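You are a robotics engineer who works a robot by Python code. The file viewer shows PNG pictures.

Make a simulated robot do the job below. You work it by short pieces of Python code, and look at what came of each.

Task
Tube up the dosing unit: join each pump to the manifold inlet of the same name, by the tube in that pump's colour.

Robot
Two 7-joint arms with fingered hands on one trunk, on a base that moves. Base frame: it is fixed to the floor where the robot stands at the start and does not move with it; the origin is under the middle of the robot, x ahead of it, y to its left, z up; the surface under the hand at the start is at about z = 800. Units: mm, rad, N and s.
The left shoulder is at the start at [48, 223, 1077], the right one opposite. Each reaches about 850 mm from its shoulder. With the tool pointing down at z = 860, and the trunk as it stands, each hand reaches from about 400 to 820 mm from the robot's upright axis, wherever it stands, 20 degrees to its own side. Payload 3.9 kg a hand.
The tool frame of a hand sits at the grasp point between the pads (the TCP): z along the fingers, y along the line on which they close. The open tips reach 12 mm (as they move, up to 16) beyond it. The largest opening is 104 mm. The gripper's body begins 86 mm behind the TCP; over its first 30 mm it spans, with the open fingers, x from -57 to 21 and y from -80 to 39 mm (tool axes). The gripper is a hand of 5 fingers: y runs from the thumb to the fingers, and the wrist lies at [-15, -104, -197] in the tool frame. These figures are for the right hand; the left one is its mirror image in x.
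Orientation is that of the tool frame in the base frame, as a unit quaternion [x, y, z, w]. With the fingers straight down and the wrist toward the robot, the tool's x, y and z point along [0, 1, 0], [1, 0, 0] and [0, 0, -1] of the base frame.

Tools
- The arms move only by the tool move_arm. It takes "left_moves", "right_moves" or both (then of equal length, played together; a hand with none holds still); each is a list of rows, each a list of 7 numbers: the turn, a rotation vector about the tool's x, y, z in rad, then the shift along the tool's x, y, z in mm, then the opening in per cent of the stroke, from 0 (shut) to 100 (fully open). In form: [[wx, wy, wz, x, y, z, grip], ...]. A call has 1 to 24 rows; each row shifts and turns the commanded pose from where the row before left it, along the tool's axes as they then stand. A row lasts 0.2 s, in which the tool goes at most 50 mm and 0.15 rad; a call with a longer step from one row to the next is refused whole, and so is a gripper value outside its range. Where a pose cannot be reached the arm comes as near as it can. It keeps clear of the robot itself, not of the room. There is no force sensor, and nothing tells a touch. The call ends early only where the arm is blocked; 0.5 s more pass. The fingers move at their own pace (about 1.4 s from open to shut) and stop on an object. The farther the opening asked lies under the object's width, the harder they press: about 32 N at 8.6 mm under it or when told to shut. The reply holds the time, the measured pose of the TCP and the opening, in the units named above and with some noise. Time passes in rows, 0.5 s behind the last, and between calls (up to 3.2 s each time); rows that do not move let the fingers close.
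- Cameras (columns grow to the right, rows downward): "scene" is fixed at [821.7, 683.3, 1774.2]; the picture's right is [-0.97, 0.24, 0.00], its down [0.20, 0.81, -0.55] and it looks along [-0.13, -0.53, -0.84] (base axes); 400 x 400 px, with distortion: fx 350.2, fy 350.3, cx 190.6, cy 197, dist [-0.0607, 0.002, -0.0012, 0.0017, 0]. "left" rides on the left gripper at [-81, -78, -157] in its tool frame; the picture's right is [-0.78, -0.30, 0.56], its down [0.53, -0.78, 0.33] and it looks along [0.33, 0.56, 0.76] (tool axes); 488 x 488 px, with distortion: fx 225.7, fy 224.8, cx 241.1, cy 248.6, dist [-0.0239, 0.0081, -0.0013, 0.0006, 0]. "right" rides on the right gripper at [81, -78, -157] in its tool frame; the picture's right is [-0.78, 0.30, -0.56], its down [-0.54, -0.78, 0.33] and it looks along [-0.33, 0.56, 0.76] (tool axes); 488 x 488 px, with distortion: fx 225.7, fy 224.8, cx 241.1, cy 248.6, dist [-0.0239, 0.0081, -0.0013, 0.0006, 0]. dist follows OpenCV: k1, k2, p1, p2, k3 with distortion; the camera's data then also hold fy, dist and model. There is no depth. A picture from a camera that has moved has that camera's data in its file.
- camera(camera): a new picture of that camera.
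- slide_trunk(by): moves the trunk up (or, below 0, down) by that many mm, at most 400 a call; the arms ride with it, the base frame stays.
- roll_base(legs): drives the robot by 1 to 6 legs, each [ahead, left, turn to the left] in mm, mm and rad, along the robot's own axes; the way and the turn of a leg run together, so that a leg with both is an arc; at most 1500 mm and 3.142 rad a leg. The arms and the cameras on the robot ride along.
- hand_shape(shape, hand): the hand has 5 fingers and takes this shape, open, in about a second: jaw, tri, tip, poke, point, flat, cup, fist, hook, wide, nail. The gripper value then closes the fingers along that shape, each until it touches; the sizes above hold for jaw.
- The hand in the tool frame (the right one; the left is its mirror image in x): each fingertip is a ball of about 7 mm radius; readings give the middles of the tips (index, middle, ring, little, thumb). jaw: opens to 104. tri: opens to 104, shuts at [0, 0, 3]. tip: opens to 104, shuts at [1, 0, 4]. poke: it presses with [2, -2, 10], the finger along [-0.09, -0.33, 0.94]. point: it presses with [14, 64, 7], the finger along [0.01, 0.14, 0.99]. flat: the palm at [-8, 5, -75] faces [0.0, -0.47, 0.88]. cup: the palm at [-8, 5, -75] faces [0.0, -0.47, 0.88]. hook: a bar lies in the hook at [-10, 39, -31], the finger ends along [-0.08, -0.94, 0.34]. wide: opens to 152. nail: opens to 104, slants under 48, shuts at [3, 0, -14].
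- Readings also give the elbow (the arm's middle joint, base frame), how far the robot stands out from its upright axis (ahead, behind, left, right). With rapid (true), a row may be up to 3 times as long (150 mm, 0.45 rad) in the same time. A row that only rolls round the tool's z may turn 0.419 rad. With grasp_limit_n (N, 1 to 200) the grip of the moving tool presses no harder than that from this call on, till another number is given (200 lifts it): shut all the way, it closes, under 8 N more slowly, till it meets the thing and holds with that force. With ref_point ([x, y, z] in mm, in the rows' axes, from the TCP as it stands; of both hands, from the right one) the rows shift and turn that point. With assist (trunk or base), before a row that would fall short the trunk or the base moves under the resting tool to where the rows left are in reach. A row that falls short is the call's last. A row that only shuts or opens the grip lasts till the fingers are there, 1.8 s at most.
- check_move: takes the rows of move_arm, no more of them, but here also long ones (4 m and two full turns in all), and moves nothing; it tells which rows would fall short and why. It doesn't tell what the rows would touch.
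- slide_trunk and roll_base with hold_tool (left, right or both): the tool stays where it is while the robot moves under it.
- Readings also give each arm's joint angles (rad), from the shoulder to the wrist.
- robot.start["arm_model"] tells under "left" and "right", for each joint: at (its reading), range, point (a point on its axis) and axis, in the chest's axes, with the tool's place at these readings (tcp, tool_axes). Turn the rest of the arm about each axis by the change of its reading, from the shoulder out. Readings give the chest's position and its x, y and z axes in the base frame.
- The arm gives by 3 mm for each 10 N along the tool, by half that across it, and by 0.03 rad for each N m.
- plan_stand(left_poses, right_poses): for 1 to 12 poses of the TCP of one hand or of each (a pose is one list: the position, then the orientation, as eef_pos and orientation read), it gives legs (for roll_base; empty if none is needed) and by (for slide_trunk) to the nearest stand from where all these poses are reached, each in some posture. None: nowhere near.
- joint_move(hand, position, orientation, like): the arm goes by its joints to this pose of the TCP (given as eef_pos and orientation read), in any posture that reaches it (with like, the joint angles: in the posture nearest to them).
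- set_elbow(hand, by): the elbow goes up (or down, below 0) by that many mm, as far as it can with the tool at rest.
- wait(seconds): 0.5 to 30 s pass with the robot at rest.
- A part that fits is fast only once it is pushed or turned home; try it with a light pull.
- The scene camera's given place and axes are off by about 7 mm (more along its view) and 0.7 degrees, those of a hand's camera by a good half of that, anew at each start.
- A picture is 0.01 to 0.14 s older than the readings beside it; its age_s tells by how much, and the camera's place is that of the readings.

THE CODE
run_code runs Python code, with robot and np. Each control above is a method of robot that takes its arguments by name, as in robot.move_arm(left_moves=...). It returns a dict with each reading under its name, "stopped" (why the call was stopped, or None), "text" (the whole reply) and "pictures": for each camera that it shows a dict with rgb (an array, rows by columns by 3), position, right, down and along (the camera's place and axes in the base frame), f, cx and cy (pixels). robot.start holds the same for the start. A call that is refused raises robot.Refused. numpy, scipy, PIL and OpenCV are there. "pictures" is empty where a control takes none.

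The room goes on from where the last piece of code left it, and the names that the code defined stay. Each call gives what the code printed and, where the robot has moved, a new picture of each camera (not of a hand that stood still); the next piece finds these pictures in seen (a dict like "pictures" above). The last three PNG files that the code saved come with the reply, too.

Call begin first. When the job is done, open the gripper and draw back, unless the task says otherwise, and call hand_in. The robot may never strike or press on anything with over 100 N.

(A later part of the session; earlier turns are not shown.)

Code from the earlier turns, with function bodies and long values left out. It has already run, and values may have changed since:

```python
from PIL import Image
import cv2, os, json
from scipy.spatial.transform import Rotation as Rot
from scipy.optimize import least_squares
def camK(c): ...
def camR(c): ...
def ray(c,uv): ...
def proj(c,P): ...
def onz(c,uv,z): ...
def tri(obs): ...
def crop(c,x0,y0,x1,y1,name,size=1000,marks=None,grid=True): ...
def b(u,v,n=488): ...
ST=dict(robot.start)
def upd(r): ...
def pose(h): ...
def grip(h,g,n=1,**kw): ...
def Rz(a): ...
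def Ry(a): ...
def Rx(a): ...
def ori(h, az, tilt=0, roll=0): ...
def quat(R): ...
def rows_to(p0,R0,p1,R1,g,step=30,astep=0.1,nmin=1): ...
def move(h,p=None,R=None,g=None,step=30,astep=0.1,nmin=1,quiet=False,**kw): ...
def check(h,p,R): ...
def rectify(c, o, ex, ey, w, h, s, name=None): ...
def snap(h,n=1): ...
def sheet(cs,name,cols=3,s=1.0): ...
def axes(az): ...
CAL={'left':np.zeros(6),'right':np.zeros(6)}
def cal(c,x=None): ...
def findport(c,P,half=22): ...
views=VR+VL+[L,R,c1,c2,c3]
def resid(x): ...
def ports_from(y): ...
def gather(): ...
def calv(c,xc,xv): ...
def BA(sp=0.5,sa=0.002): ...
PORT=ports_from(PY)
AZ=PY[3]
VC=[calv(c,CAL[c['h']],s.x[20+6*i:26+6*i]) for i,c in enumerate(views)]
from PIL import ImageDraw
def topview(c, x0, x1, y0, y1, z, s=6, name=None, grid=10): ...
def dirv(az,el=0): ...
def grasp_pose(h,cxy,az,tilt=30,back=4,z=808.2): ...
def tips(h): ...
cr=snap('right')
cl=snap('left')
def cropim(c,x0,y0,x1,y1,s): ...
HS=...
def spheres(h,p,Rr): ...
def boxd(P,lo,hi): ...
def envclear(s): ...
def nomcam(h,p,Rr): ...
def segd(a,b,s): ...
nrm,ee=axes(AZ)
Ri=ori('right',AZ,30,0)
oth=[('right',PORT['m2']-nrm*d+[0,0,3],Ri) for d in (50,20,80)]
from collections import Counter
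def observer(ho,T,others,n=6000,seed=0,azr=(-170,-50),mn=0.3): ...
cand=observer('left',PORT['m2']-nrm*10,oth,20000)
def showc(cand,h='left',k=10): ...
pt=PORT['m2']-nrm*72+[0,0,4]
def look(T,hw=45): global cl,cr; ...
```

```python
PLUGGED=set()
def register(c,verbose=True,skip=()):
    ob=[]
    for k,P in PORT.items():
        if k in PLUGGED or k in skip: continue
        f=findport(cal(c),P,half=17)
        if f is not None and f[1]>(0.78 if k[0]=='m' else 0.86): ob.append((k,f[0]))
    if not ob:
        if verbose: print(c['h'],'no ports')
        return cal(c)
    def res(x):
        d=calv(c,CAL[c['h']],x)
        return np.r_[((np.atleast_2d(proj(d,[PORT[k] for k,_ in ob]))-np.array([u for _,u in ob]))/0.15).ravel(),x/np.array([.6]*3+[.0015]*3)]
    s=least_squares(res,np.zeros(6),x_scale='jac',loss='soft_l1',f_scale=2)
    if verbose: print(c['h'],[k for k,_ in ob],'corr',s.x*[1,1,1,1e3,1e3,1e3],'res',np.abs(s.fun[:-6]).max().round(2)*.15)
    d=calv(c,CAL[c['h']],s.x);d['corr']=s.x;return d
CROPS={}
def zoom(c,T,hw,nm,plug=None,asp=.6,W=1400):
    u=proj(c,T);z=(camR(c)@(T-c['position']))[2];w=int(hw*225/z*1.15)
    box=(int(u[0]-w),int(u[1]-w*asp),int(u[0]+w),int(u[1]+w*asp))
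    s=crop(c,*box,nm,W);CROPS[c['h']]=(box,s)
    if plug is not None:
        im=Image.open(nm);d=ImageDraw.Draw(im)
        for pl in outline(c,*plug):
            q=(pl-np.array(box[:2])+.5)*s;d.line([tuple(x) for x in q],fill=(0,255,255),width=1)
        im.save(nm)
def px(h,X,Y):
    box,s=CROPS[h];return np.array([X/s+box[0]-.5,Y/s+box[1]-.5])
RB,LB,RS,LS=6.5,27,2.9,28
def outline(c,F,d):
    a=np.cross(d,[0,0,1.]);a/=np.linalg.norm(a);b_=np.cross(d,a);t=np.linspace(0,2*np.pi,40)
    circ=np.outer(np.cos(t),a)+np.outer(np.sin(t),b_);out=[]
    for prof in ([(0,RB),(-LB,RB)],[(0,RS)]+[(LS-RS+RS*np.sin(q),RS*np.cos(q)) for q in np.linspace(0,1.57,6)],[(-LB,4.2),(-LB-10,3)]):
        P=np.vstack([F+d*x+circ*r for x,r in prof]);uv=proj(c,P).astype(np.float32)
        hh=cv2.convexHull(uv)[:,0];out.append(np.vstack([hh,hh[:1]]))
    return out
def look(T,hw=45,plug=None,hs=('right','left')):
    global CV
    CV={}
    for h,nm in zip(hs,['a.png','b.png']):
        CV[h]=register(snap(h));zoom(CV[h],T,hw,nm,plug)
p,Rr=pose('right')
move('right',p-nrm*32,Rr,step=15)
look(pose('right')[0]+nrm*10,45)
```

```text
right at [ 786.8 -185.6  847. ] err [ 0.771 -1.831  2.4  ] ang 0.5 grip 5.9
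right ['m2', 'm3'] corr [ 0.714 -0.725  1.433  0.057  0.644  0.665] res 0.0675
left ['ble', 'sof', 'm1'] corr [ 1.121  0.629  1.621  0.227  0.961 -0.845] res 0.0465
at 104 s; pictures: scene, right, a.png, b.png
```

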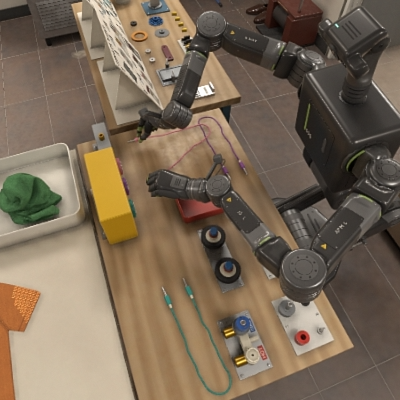

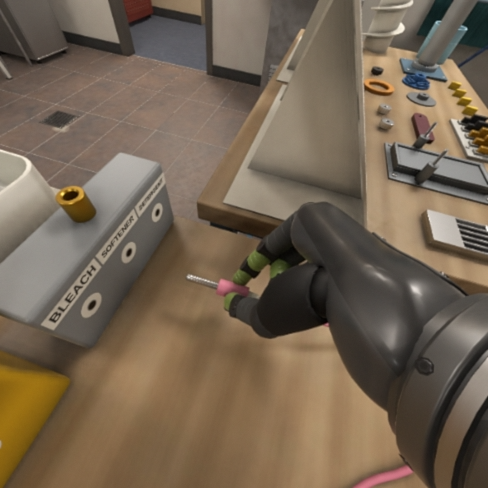

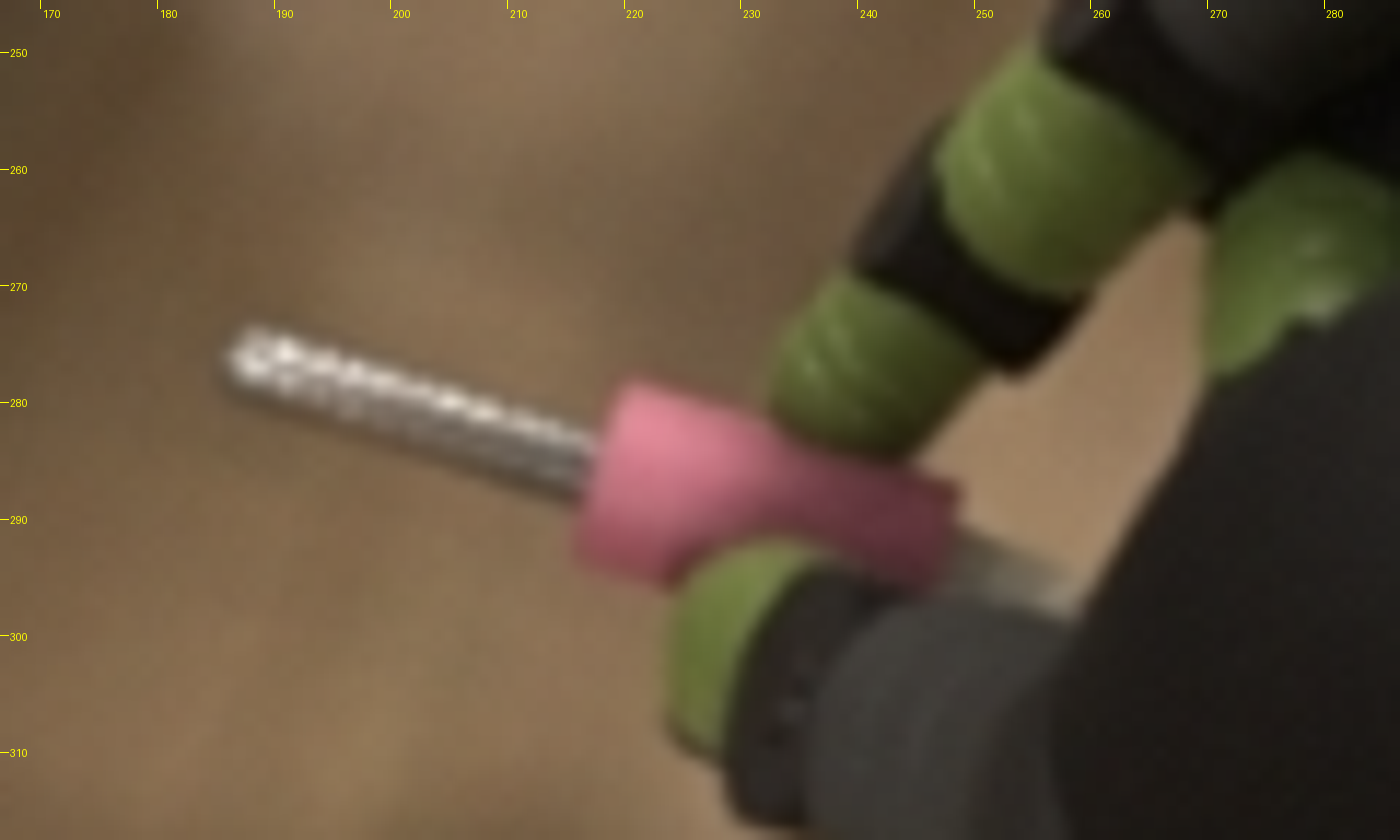

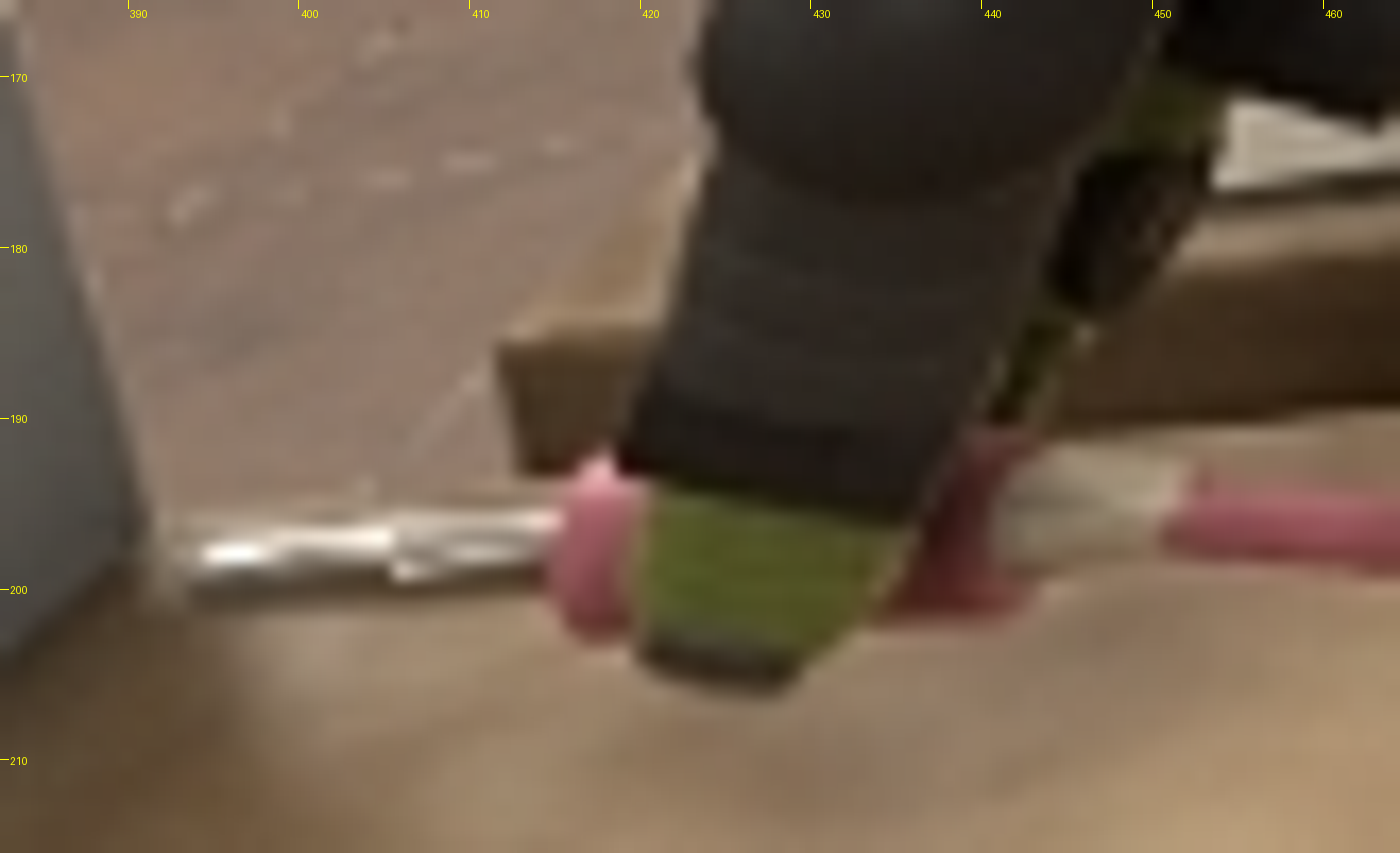

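```python
def local(P,k): 
    v=np.array(P)-PORT[k]; return np.array([v@nrm,-v@ee,v[2]])   # ahead, left, up
def fitplug(picks,F0,az0=None,el0=0,ax_w=0.3):
    # picks: {cam:[(s,X,Y),...]} s = axial place from the body front
    obs=[(CV[h],s_,px(h,X,Y)) for h,l in picks.items() for s_,X,Y in l]
    def res(x):
        d=dirv(x[3],x[4]);r=[]
        for c,s_,uv in obs:
            a=proj(c,x[:3]+d*s_);t=proj(c,x[:3]+d*(s_+1))-a;t/=np.linalg.norm(t);e=a-uv
            r+= [ax_w*e@t,e@np.array([-t[1],t[0]])]
        return r
    s=least_squares(res,np.r_[F0,AZ if az0 is None else az0,el0]);print('fit',s.x,'res',np.round(s.fun,2))
    return s.x[:3],dirv(s.x[3],s.x[4])
def overlay(F,d,hw=45):
    for h,nm in zip(CV,['a.png','b.png']): zoom(CV[h],F-d*5,hw,nm,(F,d))
F,d=fitplug({'right':[(25,258,360),(0,596,472),(-27,940,570)],'left':[(25,215,560),(0,605,550),(-27,990,528),(-37,1175,517)]},pose('right')[0])
print('tip',local(F+d*28,'m2'))
overlay(F,d)
```

```text
fit [ 805.069 -180.912  840.839    7.119    2.526] res [-0.19 -0.2   0.38  0.39  0.2  -0.27 -0.25 -0.16  0.52  0.29 -0.37  0.04 -0.31 -0.1 ]
tip [-57.154   3.398  -0.982]
at 104 s; pictures: a.png, b.png
```

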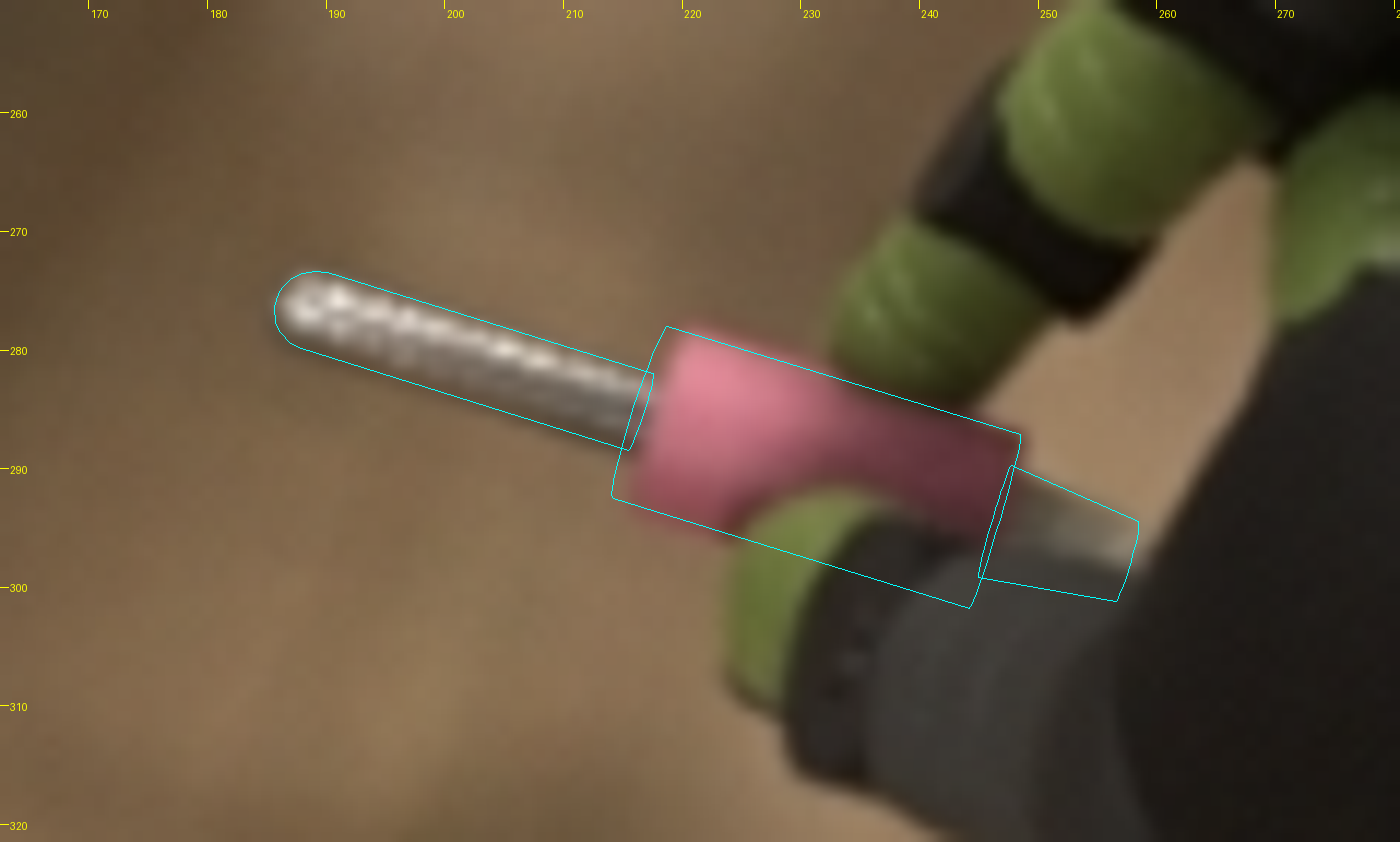

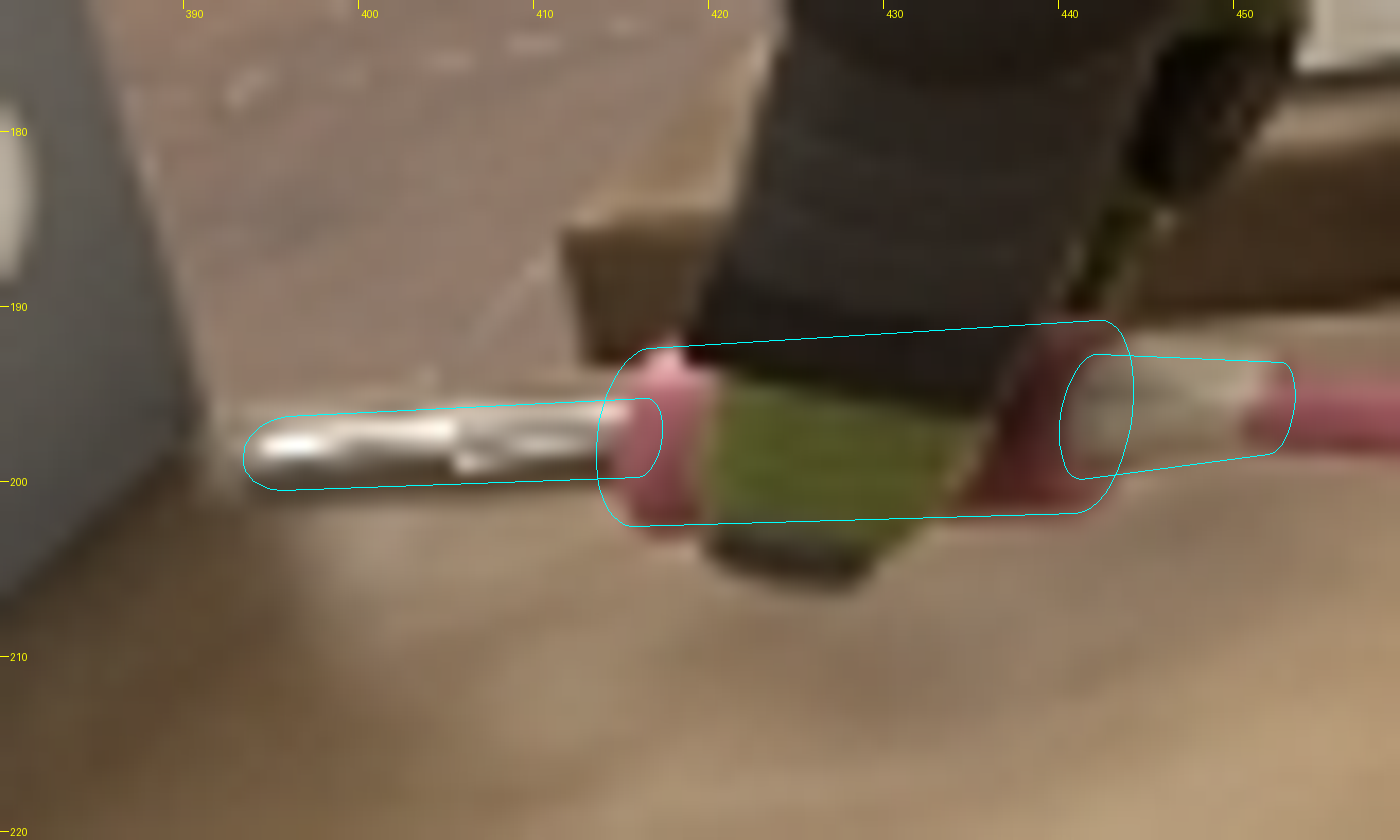

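```python
RB,LB,RS,LS=7,26,3.0,29
# refit with the crop boxes of the overlay pictures
F,d=fitplug({'right':[(26,312,310),(0,645,420),(-26,998,522)],'left':[(26,275,455),(0,645,443),(-26,1095,420),(-36,1270,410)]},F)
HELD={}
def hold(h,F,d):
    c=CV[h];HELD[h]=(camR(c)@(F-c['position']),camR(c)@d)
def plugnow(h,c):
    f,dd=HELD[h];return c['position']+camR(c).T@f,camR(c).T@dd
hold('right',F,d)
def azel(d): return np.round([np.degrees(np.arctan2(d[1],d[0])),np.degrees(np.arcsin(d[2]))],2)
def state(h,k,verbose=False):
    c=register(snap(h),verbose,skip=());F,d=plugnow(h,c)
    print('  tip(ahead,left,up)',local(F+d*LS,k).round(2),'az/el',azel(d),'grip',ST[h+'_grip_width'],'corr',c.get('corr',np.zeros(3))[:3].round(1))
    return c,F,d
def align(h,k,gap,F,d,rot=True,step=8,off=(0,0)):
    p,Rr=pose(h);T=F+d*LS
    if rot:
        ax=np.cross(d,nrm);Q=Rot.from_rotvec(ax/np.linalg.norm(ax)*np.arcsin(np.linalg.norm(ax))).as_matrix()
    else: Q=np.eye(3)
    Tn=PORT[k]-nrm*gap-ee*off[0]+np.array([0,0,off[1]])
    return move(h,Tn+Q@(p-T),Q@Rr,step=step,astep=.05,quiet=True)
align('right','m2',25,F,d);c,F,d=state('right','m2')
align('right','m2',14,F,d,step=5);c,F,d=state('right','m2')
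align('right','m2',9,F,d,rot=False,step=3);c,F,d=state('right','m2')
align('right','m2',5,F,d,rot=False,step=3);c,F,d=state('right','m2')
look(F,45,(F,d))
```

```text
fit [ 804.303 -180.879  840.674    7.229    2.617] res [-0.03 -0.22 -0.1   0.36  0.17 -0.16 -0.14 -0.07 -0.14  0.18  0.18  0.02 -0.   -0.09]
  tip(ahead,left,up) [-22.37   0.07   0.08] az/el [5.2  0.12] grip 5.9 corr [0. 0. 0.]
  tip(ahead,left,up) [-16.32   0.41  -0.84] az/el [5.24 0.14] grip 5.9 corr [-1.4 -1.1 -0.2]
  tip(ahead,left,up) [-9.4  -0.32  0.67] az/el [5.15 0.18] grip 5.9 corr [-0.7 -0.5 -0.7]
  tip(ahead,left,up) [-5.28  0.26 -0.53] az/el [5.17 0.22] grip 6.6 corr [-0.9  1.  -1.2]
right ['m1'] corr [-1.087  1.161 -0.343  0.086 -0.133 -0.557] res 0.0525
left ['ble', 'sof', 'm1'] corr [ 1.141  0.776  1.535  0.348  0.971 -0.968] res 0.075
at 108 s; pictures: scene, right, a.png, b.png
```

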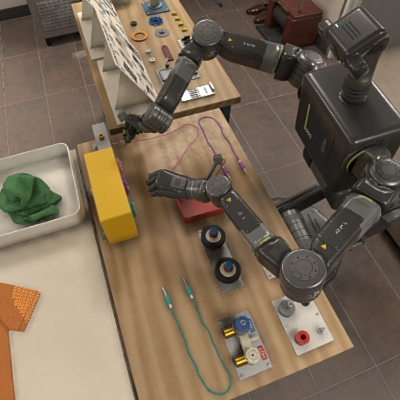

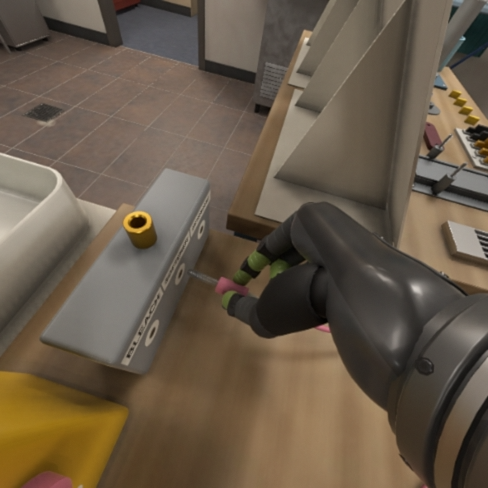

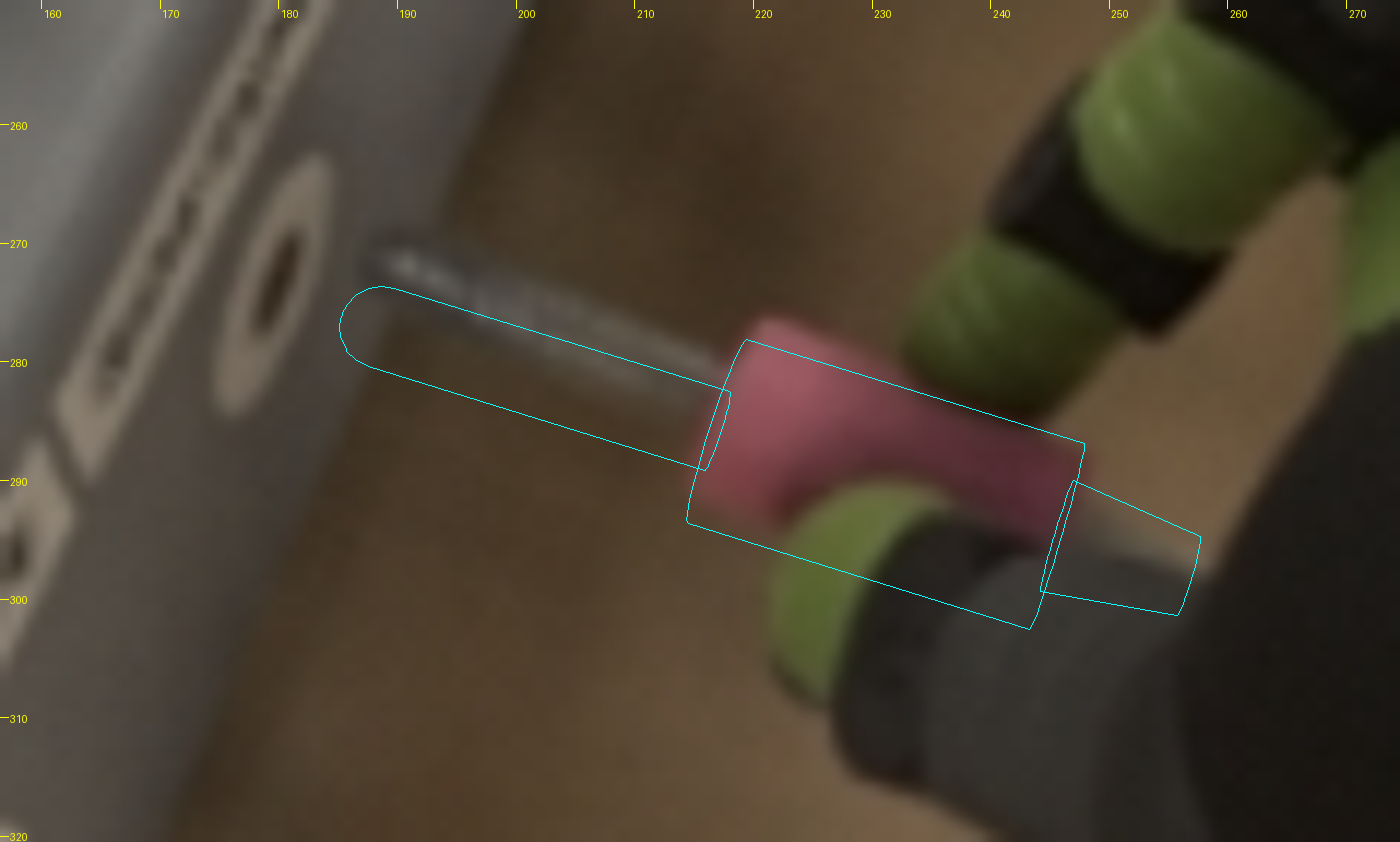

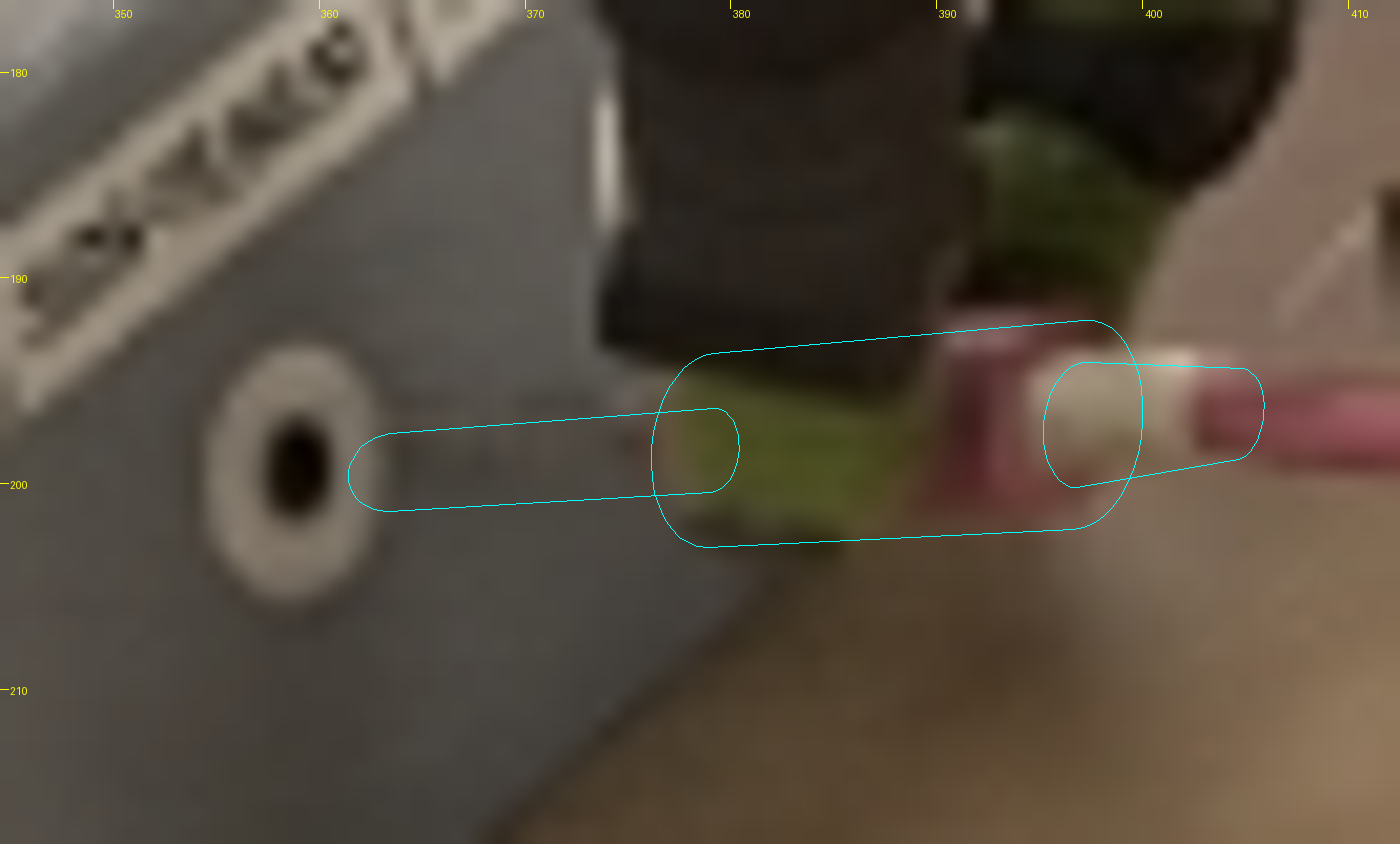

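```python
ims=[]
def rec(tag):
    c=snap('right');im=Image.fromarray(cropim(c,180,258,260,312,5));ImageDraw.Draw(im).text((5,5),tag,fill='yellow');
    dd=ImageDraw.Draw(im)
    for yy in (270,275,280): dd.line([0,(yy-258+.5)*5,25,(yy-258+.5)*5],fill='cyan')
    ims.append(np.array(im));print(tag,ST['time_s'],ST['right_grip_width'],ST['right_fingertips'][0],ST['right_fingertips'][4])
rec('start')
p,Rr=pose('right');move('right',p-nrm*35,Rr,step=8,quiet=True);rec('moved')
for i in range(4): upd(robot.wait(seconds=1));rec('wait')
for i in range(4): grip('right',0,3);rec('null rows')
for i in range(2): upd(robot.wait(seconds=2));rec('wait2')
sheet(ims,'a.png',3,1.2)
```

```text
start 108.2 6.6 [0.9, 8.8, 3.9] [2.5, -11.9, 2.6]
moved 109.7 6.5 [1.0, 10.3, 4.6] [2.1, -12.3, 3.1]
wait 110.7 6.5 [1.0, 10.3, 4.6] [2.1, -12.3, 3.1]
wait 111.7 7.7 [0.2, 8.6, 3.9] [0.3, -12.9, 2.1]
wait 112.7 7.2 [0.2, 8.6, 3.9] [0.5, -12.4, 2.1]
wait 113.7 6.8 [0.2, 8.6, 3.9] [1.4, -11.5, 2.7]
null rows 114.4 6.8 [0.2, 8.6, 3.9] [1.4, -11.5, 2.7]
null rows 115.2 6.9 [0.2, 8.6, 3.9] [1.4, -11.5, 2.7]
null rows 115.9 7.0 [0.2, 8.6, 3.9] [2.6, -11.5, 1.8]
null rows 116.6 7.0 [0.2, 8.6, 3.9] [2.6, -11.5, 1.8]
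wait2 118.6 6.9 [0.2, 8.6, 3.9] [1.1, -12.1, 3.5]
wait2 120.6 6.9 [0.2, 8.6, 3.9] [1.1, -12.1, 3.5]
at 121 s; pictures: scene, right, a.png
```

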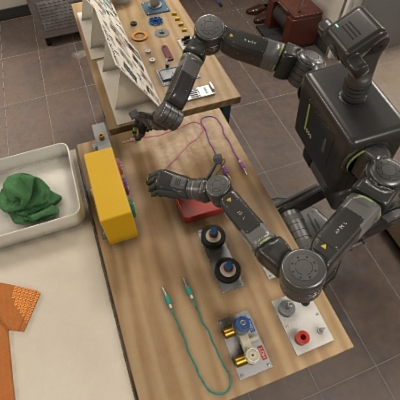

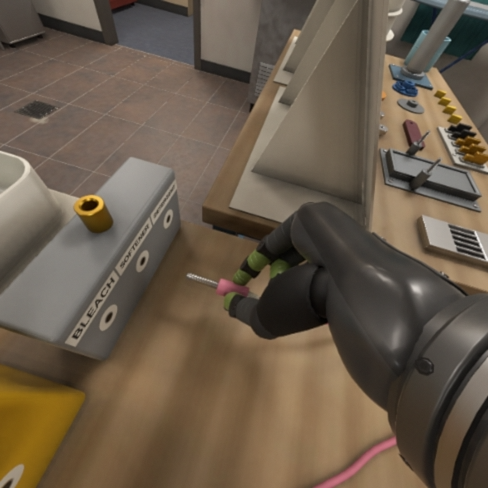

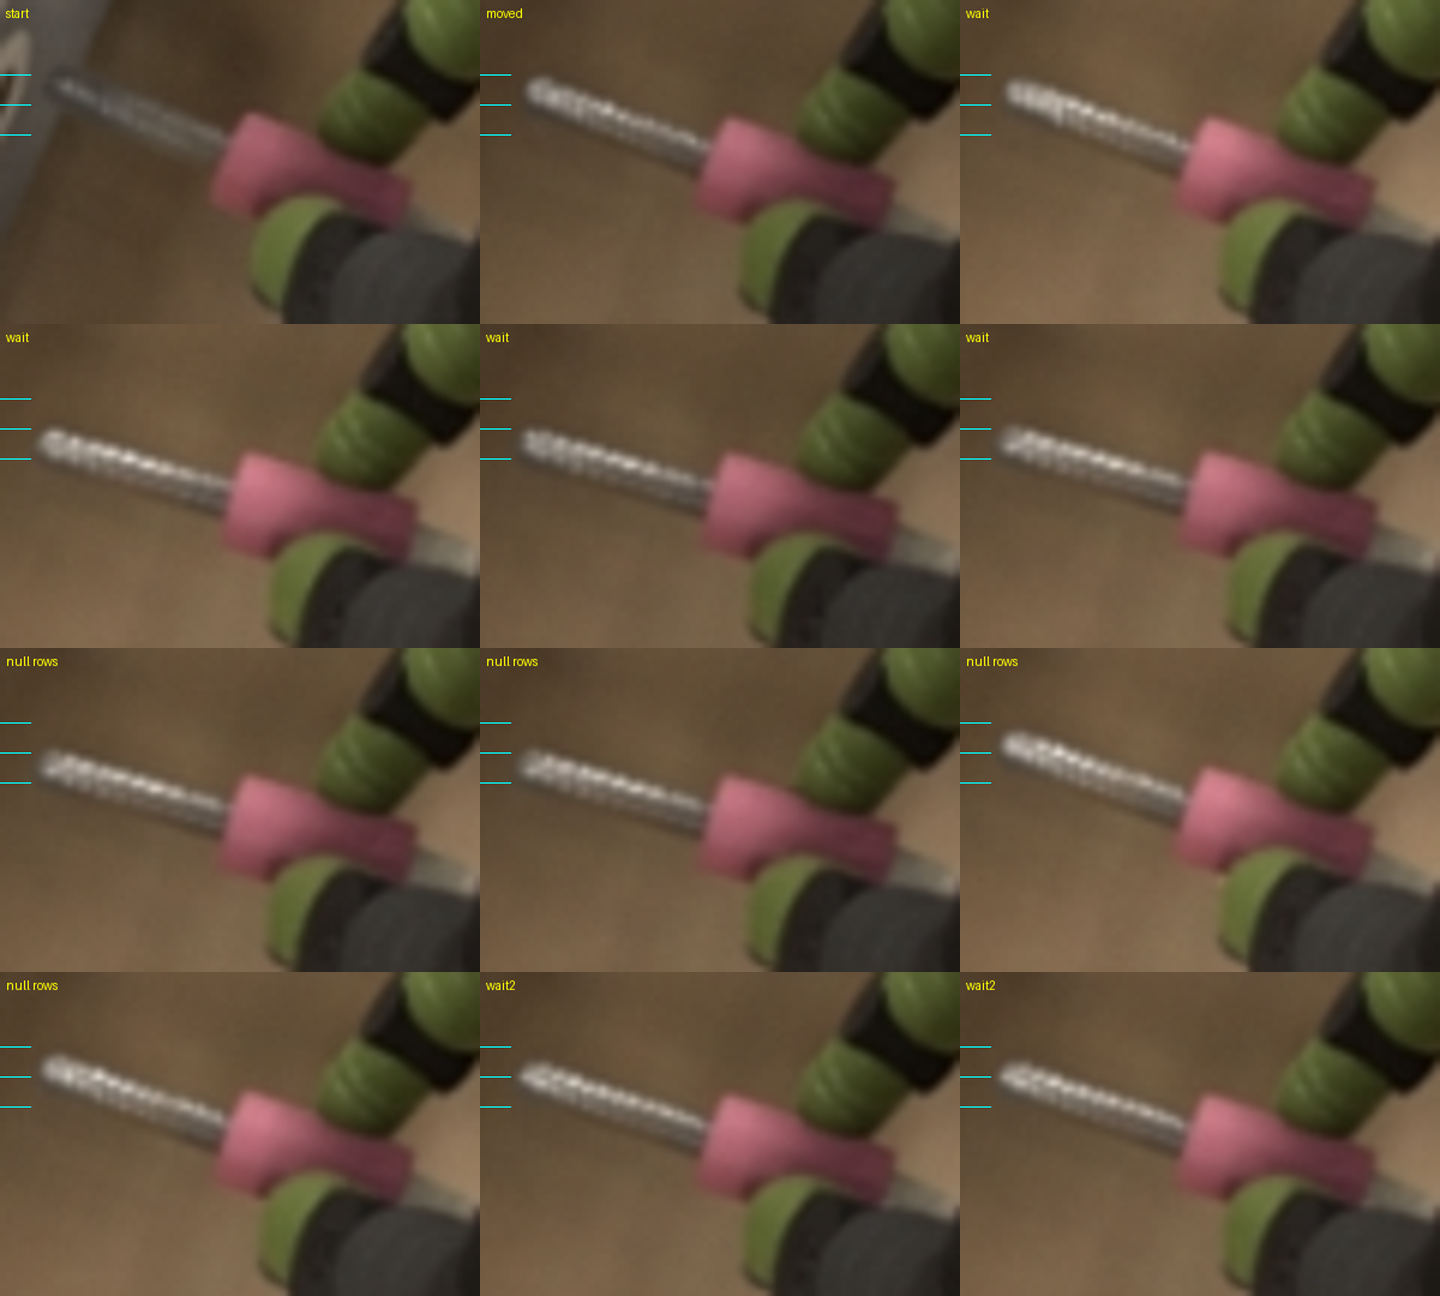

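```python
def tipuv(c,box=(176,262,200,292)):
    # centroid of the low-saturation (metal) pixels near the tip
    a=c['rgb'][box[1]:box[3],box[0]:box[2]].astype(float);sat=(a[...,0]-a[...,2])/(a[...,0]+1)
    w=np.clip((np.median(sat)-sat-0.08)/0.15,0,1)
    Y,X=np.mgrid[box[1]:box[3],box[0]:box[2]]
    return np.array([(w*X).sum(),(w*Y).sum()])/w.sum()
for lim in [20,12]:
    grip('right',0,2,grasp_limit_n=lim);out=[]
    for i in range(16):
        upd(robot.wait(seconds=1));out.append(round(tipuv(snap('right'))[1],1))
    print(lim,np.array(out),ST['right_grip_width'],ST['right_fingertips'][0],ST['right_fingertips'][4])
ims=[];rec('end');sheet(ims,'a.png',1,2)
```

```text
20 [276.2 276.1 276.2 276.2 276.2 276.2 276.2 276.7 277.5 277.4 277.5 277.2 276.4 276.4 276.4 276.4] 7.0 [0.9, 10.3, 4.8] [1.3, -11.7, 3.0]
12 [275.8 275.8 275.8 275.8 275.8 276.4 276.4 276.4 276.4 276.4 276.4 276.4 276.3 276.3 276.3 276.3] 8.4 [1.1, 10.4, 4.0] [1.0, -11.6, 3.0]
end 154.2 8.4 [1.1, 10.4, 4.0] [1.0, -11.6, 3.0]
at 154 s; pictures: scene, a.png
```

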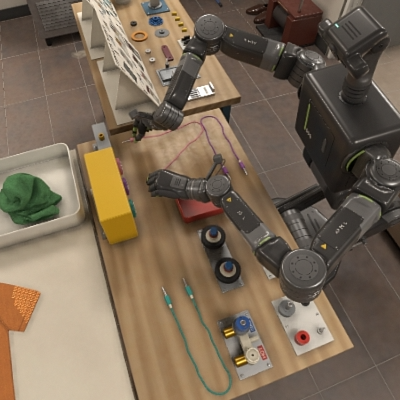

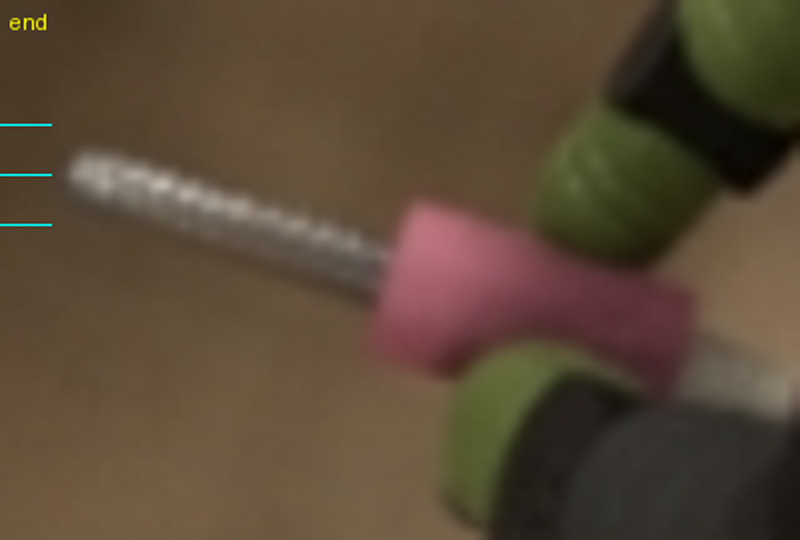

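```python
from scipy.optimize import minimize
from scipy.ndimage import map_coordinates, gaussian_filter
def findport(c,P,half=17,maxsh=6):
    Q=camR(c)@(P-c['position'])
    if Q[2]<50 or np.abs(Q[:2]/Q[2]).max()>1.15: return None
    uv=proj(c,P)
    if uv.min()<8 or uv.max()>480: return None
    n,e=axes(AZ);up=np.array([0,0,1.])
    t=np.linspace(0,2*np.pi,48,endpoint=False)
    def poly(r): return proj(c,P+np.outer(np.cos(t),e)*r+np.outer(np.sin(t),up)*r)
    o=poly(12);lo=np.floor(o.min(0))-5;hi=np.ceil(o.max(0))+5;ss=6
    sh=((hi-lo+1)*ss).astype(int)[::-1]
    def fill(r):
        m=np.zeros(sh,np.uint8);cv2.fillPoly(m,[np.round(((poly(r)-lo+.5)*ss-.5)*16).astype(np.int32)],255,cv2.LINE_AA,4);return m/255.
    sg=(0.85 if c['h']=='right' else 0.55)*ss
    A=gaussian_filter(fill(8.7),sg)[ss//2::ss,ss//2::ss];B=gaussian_filter(fill(3.4),sg)[ss//2::ss,ss//2::ss]
    M=gaussian_filter(fill(11),sg)[ss//2::ss,ss//2::ss]>0.25
    Y,X=np.nonzero(M);X=X+lo[0]+.5/ss;Y=Y+lo[1]+.5/ss
    T=A[M]-B[M]*(1.2 if P[1]>-70 else 1.7);T=T-T.mean();T/=np.linalg.norm(T)
    g=c['rgb'][...,2].astype(float)
    def f(s_,order=1):
        v=map_coordinates(g,[Y+s_[1],X+s_[0]],order=1,mode='nearest');v=v-v.mean();return -(v@T)/(np.linalg.norm(v)+1e-9)
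    gs=[(i,j) for i in range(-maxsh,maxsh+1) for j in range(-maxsh,maxsh+1)];s0=np.array(min(gs,key=f),float)
    r=minimize(f,s0,method='Nelder-Mead',options=dict(xatol=.01,fatol=1e-6,initial_simplex=[s0,s0+[.5,0],s0+[0,.5]]))
    return uv+r.x,-r.fun
def register(c,verbose=True,skip=(),thr=0.9):
    ob=[];sc={}
    for k,P in PORT.items():
        if k in PLUGGED or k in skip: continue
        f=findport(cal(c),P)
        if f is not None:
            sc[k]=round(f[1],2)
            if f[1]>thr: ob.append((k,f[0]))
    if not ob:
        print(c['h'],'no ports',sc)
        return cal(c)
    def res(x):
        d=calv(c,CAL[c['h']],x)
        return np.r_[((np.atleast_2d(proj(d,[PORT[k] for k,_ in ob]))-np.array([u for _,u in ob]))/0.15).ravel(),x/np.array([.6]*3+[.0015]*3)]
    s=least_squares(res,np.zeros(6),x_scale='jac',loss='soft_l1',f_scale=2)
    if verbose: print(c['h'],{k:float(v) for k,v in sc.items()},'corr',(s.x*[1,1,1,1e3,1e3,1e3]).round(1),'res',(np.abs(s.fun[:-6]).max()*.15).round(2))
    d=calv(c,CAL[c['h']],s.x);d['corr']=s.x;return d
p,Rr=pose('right');move('right',p-nrm*16,Rr,step=8,quiet=True)
c,F,d=state('right','m2',True)
look(F-d*5,45)
```

```text
right no ports {'m1': np.float64(0.76), 'm2': np.float64(0.79), 'm3': np.float64(0.81)}
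  tip(ahead,left,up) [-54.98   0.67   1.22] az/el [ 5.18 -0.19] grip 8.4 corr [0. 0. 0.]
right no ports {'m1': np.float64(0.75), 'm2': np.float64(0.78), 'm3': np.float64(0.79)}
left no ports {'det': np.float64(0.19), 'ble': np.float64(0.9), 'sof': np.float64(0.9), 'm1': np.float64(0.84), 'm2': np.float64(0.85), 'm3': np.float64(0.85)}
at 155 s; pictures: scene, right, a.png, b.png
```

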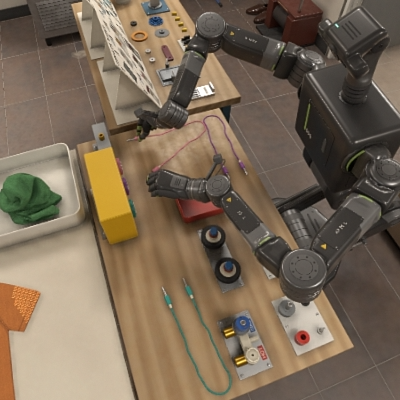

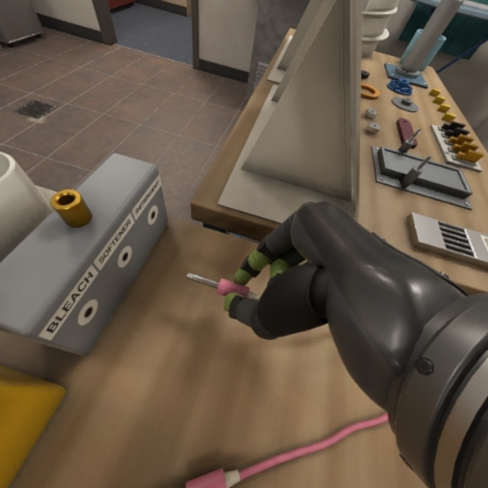

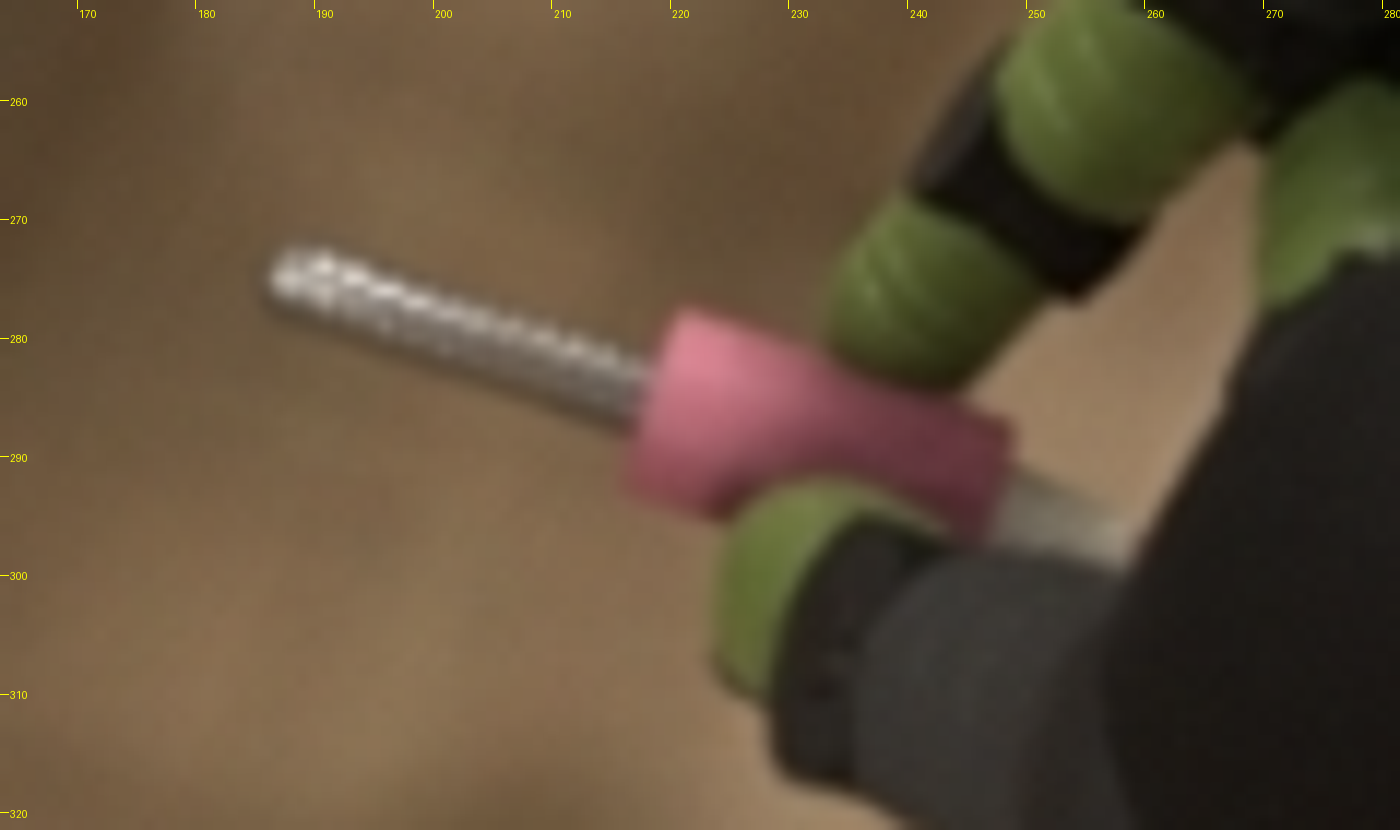

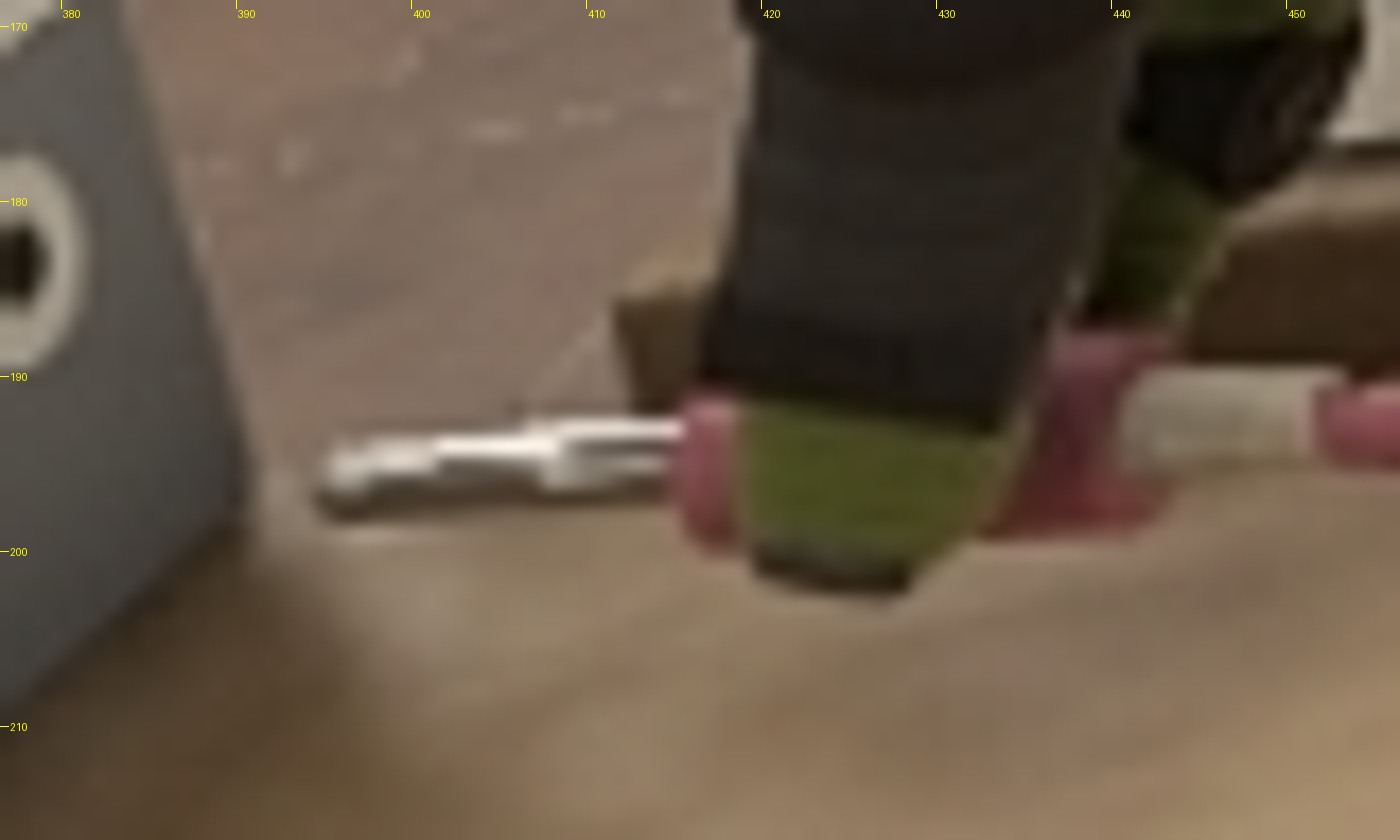

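```python
import inspect
RO,RI=9.5,3.6
def findport(c,P,half=17,maxsh=6):
    Q=camR(c)@(P-c['position'])
    if Q[2]<50 or np.abs(Q[:2]/Q[2]).max()>1.15: return None
    uv=proj(c,P)
    if uv.min()<8 or uv.max()>480: return None
    n,e=axes(AZ);up=np.array([0,0,1.])
    t=np.linspace(0,2*np.pi,48,endpoint=False)
    def poly(r): return proj(c,P+np.outer(np.cos(t),e)*r+np.outer(np.sin(t),up)*r)
    o=poly(14);lo=np.floor(o.min(0))-5;hi=np.ceil(o.max(0))+5;ss=7
    sh=((hi-lo+1)*ss).astype(int)[::-1]
    def fill(r):
        m=np.zeros(sh,np.uint8);cv2.fillPoly(m,[np.round(((poly(r)-lo+.5)*ss-.5)*16).astype(np.int32)],255,cv2.LINE_8,4);return m/255.
    sg=(0.75 if c['h']=='right' else 0.5)*ss
    A=gaussian_filter(fill(RO),sg)[ss//2::ss,ss//2::ss];B=gaussian_filter(fill(RI),sg)[ss//2::ss,ss//2::ss]
    M=gaussian_filter(fill(RO+2.5),sg)[ss//2::ss,ss//2::ss]>0.25
    Y,X=np.nonzero(M);X=X+lo[0];Y=Y+lo[1]
    T=A[M]-B[M]*(1.1 if P[1]>-70 else 2.0);T=T-T.mean();T/=np.linalg.norm(T)
    g=c['rgb'][...,2].astype(float)
    def f(s_,order=1):
        v=map_coordinates(g,[Y+s_[1],X+s_[0]],order=1,mode='nearest');v=v-v.mean();return -(v@T)/(np.linalg.norm(v)+1e-9)
    gs=[(i,j) for i in range(-maxsh,maxsh+1) for j in range(-maxsh,maxsh+1)];s0=np.array(min(gs,key=f),float)
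    r=minimize(f,s0,method='Nelder-Mead',options=dict(xatol=.01,fatol=1e-6,initial_simplex=[s0,s0+[.5,0],s0+[0,.5]]))
    return uv+r.x,-r.fun
raw={h:snap(h) for h in ('right','left')}
for RO in (9,9.5,10,10.5):
    for RI in (3.2,3.6,4.0):
        print(RO,RI,np.array([findport(cal(raw[h]),PORT[k])[1] for h,k in [('right','m1'),('right','m2'),('left','sof'),('left','m2')]]))
```

```text
9 3.2 [0.829 0.852 0.897 0.868]
9 3.6 [0.896 0.911 0.93  0.93 ]
9 4.0 [0.933 0.942 0.95  0.965]
9.5 3.2 [0.89  0.907 0.948 0.914]
9.5 3.6 [0.944 0.953 0.972 0.962]
9.5 4.0 [0.97  0.971 0.982 0.984]
10 3.2 [0.924 0.94  0.971 0.938]
10 3.6 [0.969 0.975 0.987 0.975]
10 4.0 [0.986 0.984 0.989 0.987]
10.5 3.2 [0.928 0.943 0.968 0.94 ]
10.5 3.6 [0.965 0.971 0.976 0.97 ]
10.5 4.0 [0.976 0.975 0.972 0.975]
at 155 s; pictures: none, as the robot has not moved
```

```python
RO,RI=10,4.0
views+= [raw['right'],raw['left']]
def gather():
    OBS=[]
    for vi,c in enumerate(views):
        for k,P in PORT.items():
            f=findport(cal(c),P)
            if f is not None and f[1]>0.96: OBS.append((vi,k,f[0]))
    return OBS
OBS=gather();print(len(OBS))
s=BA()
CAL['left']=s.x[:6];CAL['right']=s.x[6:12];PY=s.x[12:20].copy();PORT=ports_from(PY);AZ=PY[3];nrm,ee=axes(AZ)
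CV={h:register(raw[h],thr=0.95) for h in raw}
F,d=fitplug({'right':[(26,300,280),(0,645,400),(-26,990,510)],'left':[(26,350,478),(0,700,460),(-26,1140,430),(-36,1330,420)]},F)
print('tip',local(F+d*LS,'m2'));hold('right',F,d);overlay(F,d)
```

```text
74
L [-0.009  0.356 -0.497  0.002  0.007  0.004] [0.759 0.723 0.814 0.001 0.002 0.001]
R [-0.018  2.838  1.356  0.002 -0.002 -0.008] [0.622 0.711 0.782 0.001 0.001 0.001]
P [877.523 -29.696 841.362   5.151  81.923  94.937  52.037   0.013] [0.475 0.413 0.875 0.085 0.107 0.16  0.111 0.128]
px rms 0.02959936611787382
[[-0.111  0.382 -0.005 -1.398 -0.264  0.625]
 [-0.312 -0.271 -0.509  0.783 -1.741 -0.023]
 [-0.912  0.512  0.057 -0.596 -1.213 -0.127]
 [-0.004  0.687  0.171 -0.537  0.47  -2.051]
 [ 0.129 -0.791 -0.56   1.3   -1.048  1.585]
 [ 0.385  0.153  0.166 -0.288  1.551 -0.793]
 [ 0.008  0.062 -0.326 -1.776 -0.88  -2.308]
 [-0.235 -0.19  -0.145 -0.886 -0.813  1.559]
 [ 0.122  0.154 -0.091  0.152  0.023 -1.751]
 [ 0.381  0.113  0.67  -0.35   1.942  0.046]
 [ 0.2   -0.903 -0.325  1.282 -0.26   0.224]
 [-0.095 -0.289 -0.045  1.608 -0.74   1.371]
 [-0.054  0.148  0.065 -1.301  0.014 -0.92 ]
 [ 0.407 -0.078  0.227  0.769  0.94  -0.406]
 [-0.174 -0.045 -0.132 -0.257 -1.141  1.061]
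 [-0.005  0.096  0.071  0.34   0.663 -0.025]
 [-0.375 -0.614  0.082 -0.056  0.1    1.823]
 [ 0.497  0.683  0.733  0.023  1.465 -0.791]]
right {'m1': 0.99, 'm2': 0.98, 'm3': 0.99} corr [-0.3 -0.7  0.1 -0.2  0.   1. ] res 0.07
left {'det': 0.19, 'ble': 0.99, 'sof': 0.99, 'm1': 0.99, 'm2': 0.98, 'm3': 0.99} corr [ 0.5  0.7  0.8  0.2  0.6 -0.4] res 0.05
fit [ 805.114 -183.89   841.871    4.232    0.694] res [-0.25 -0.19  0.02  0.24  0.14 -0.08 -0.09  0.   -0.24  0.14  0.11 -0.09  0.25 -0.01]
tip [-56.979  -0.561   0.861]
at 155 s; pictures: a.png, b.png
```

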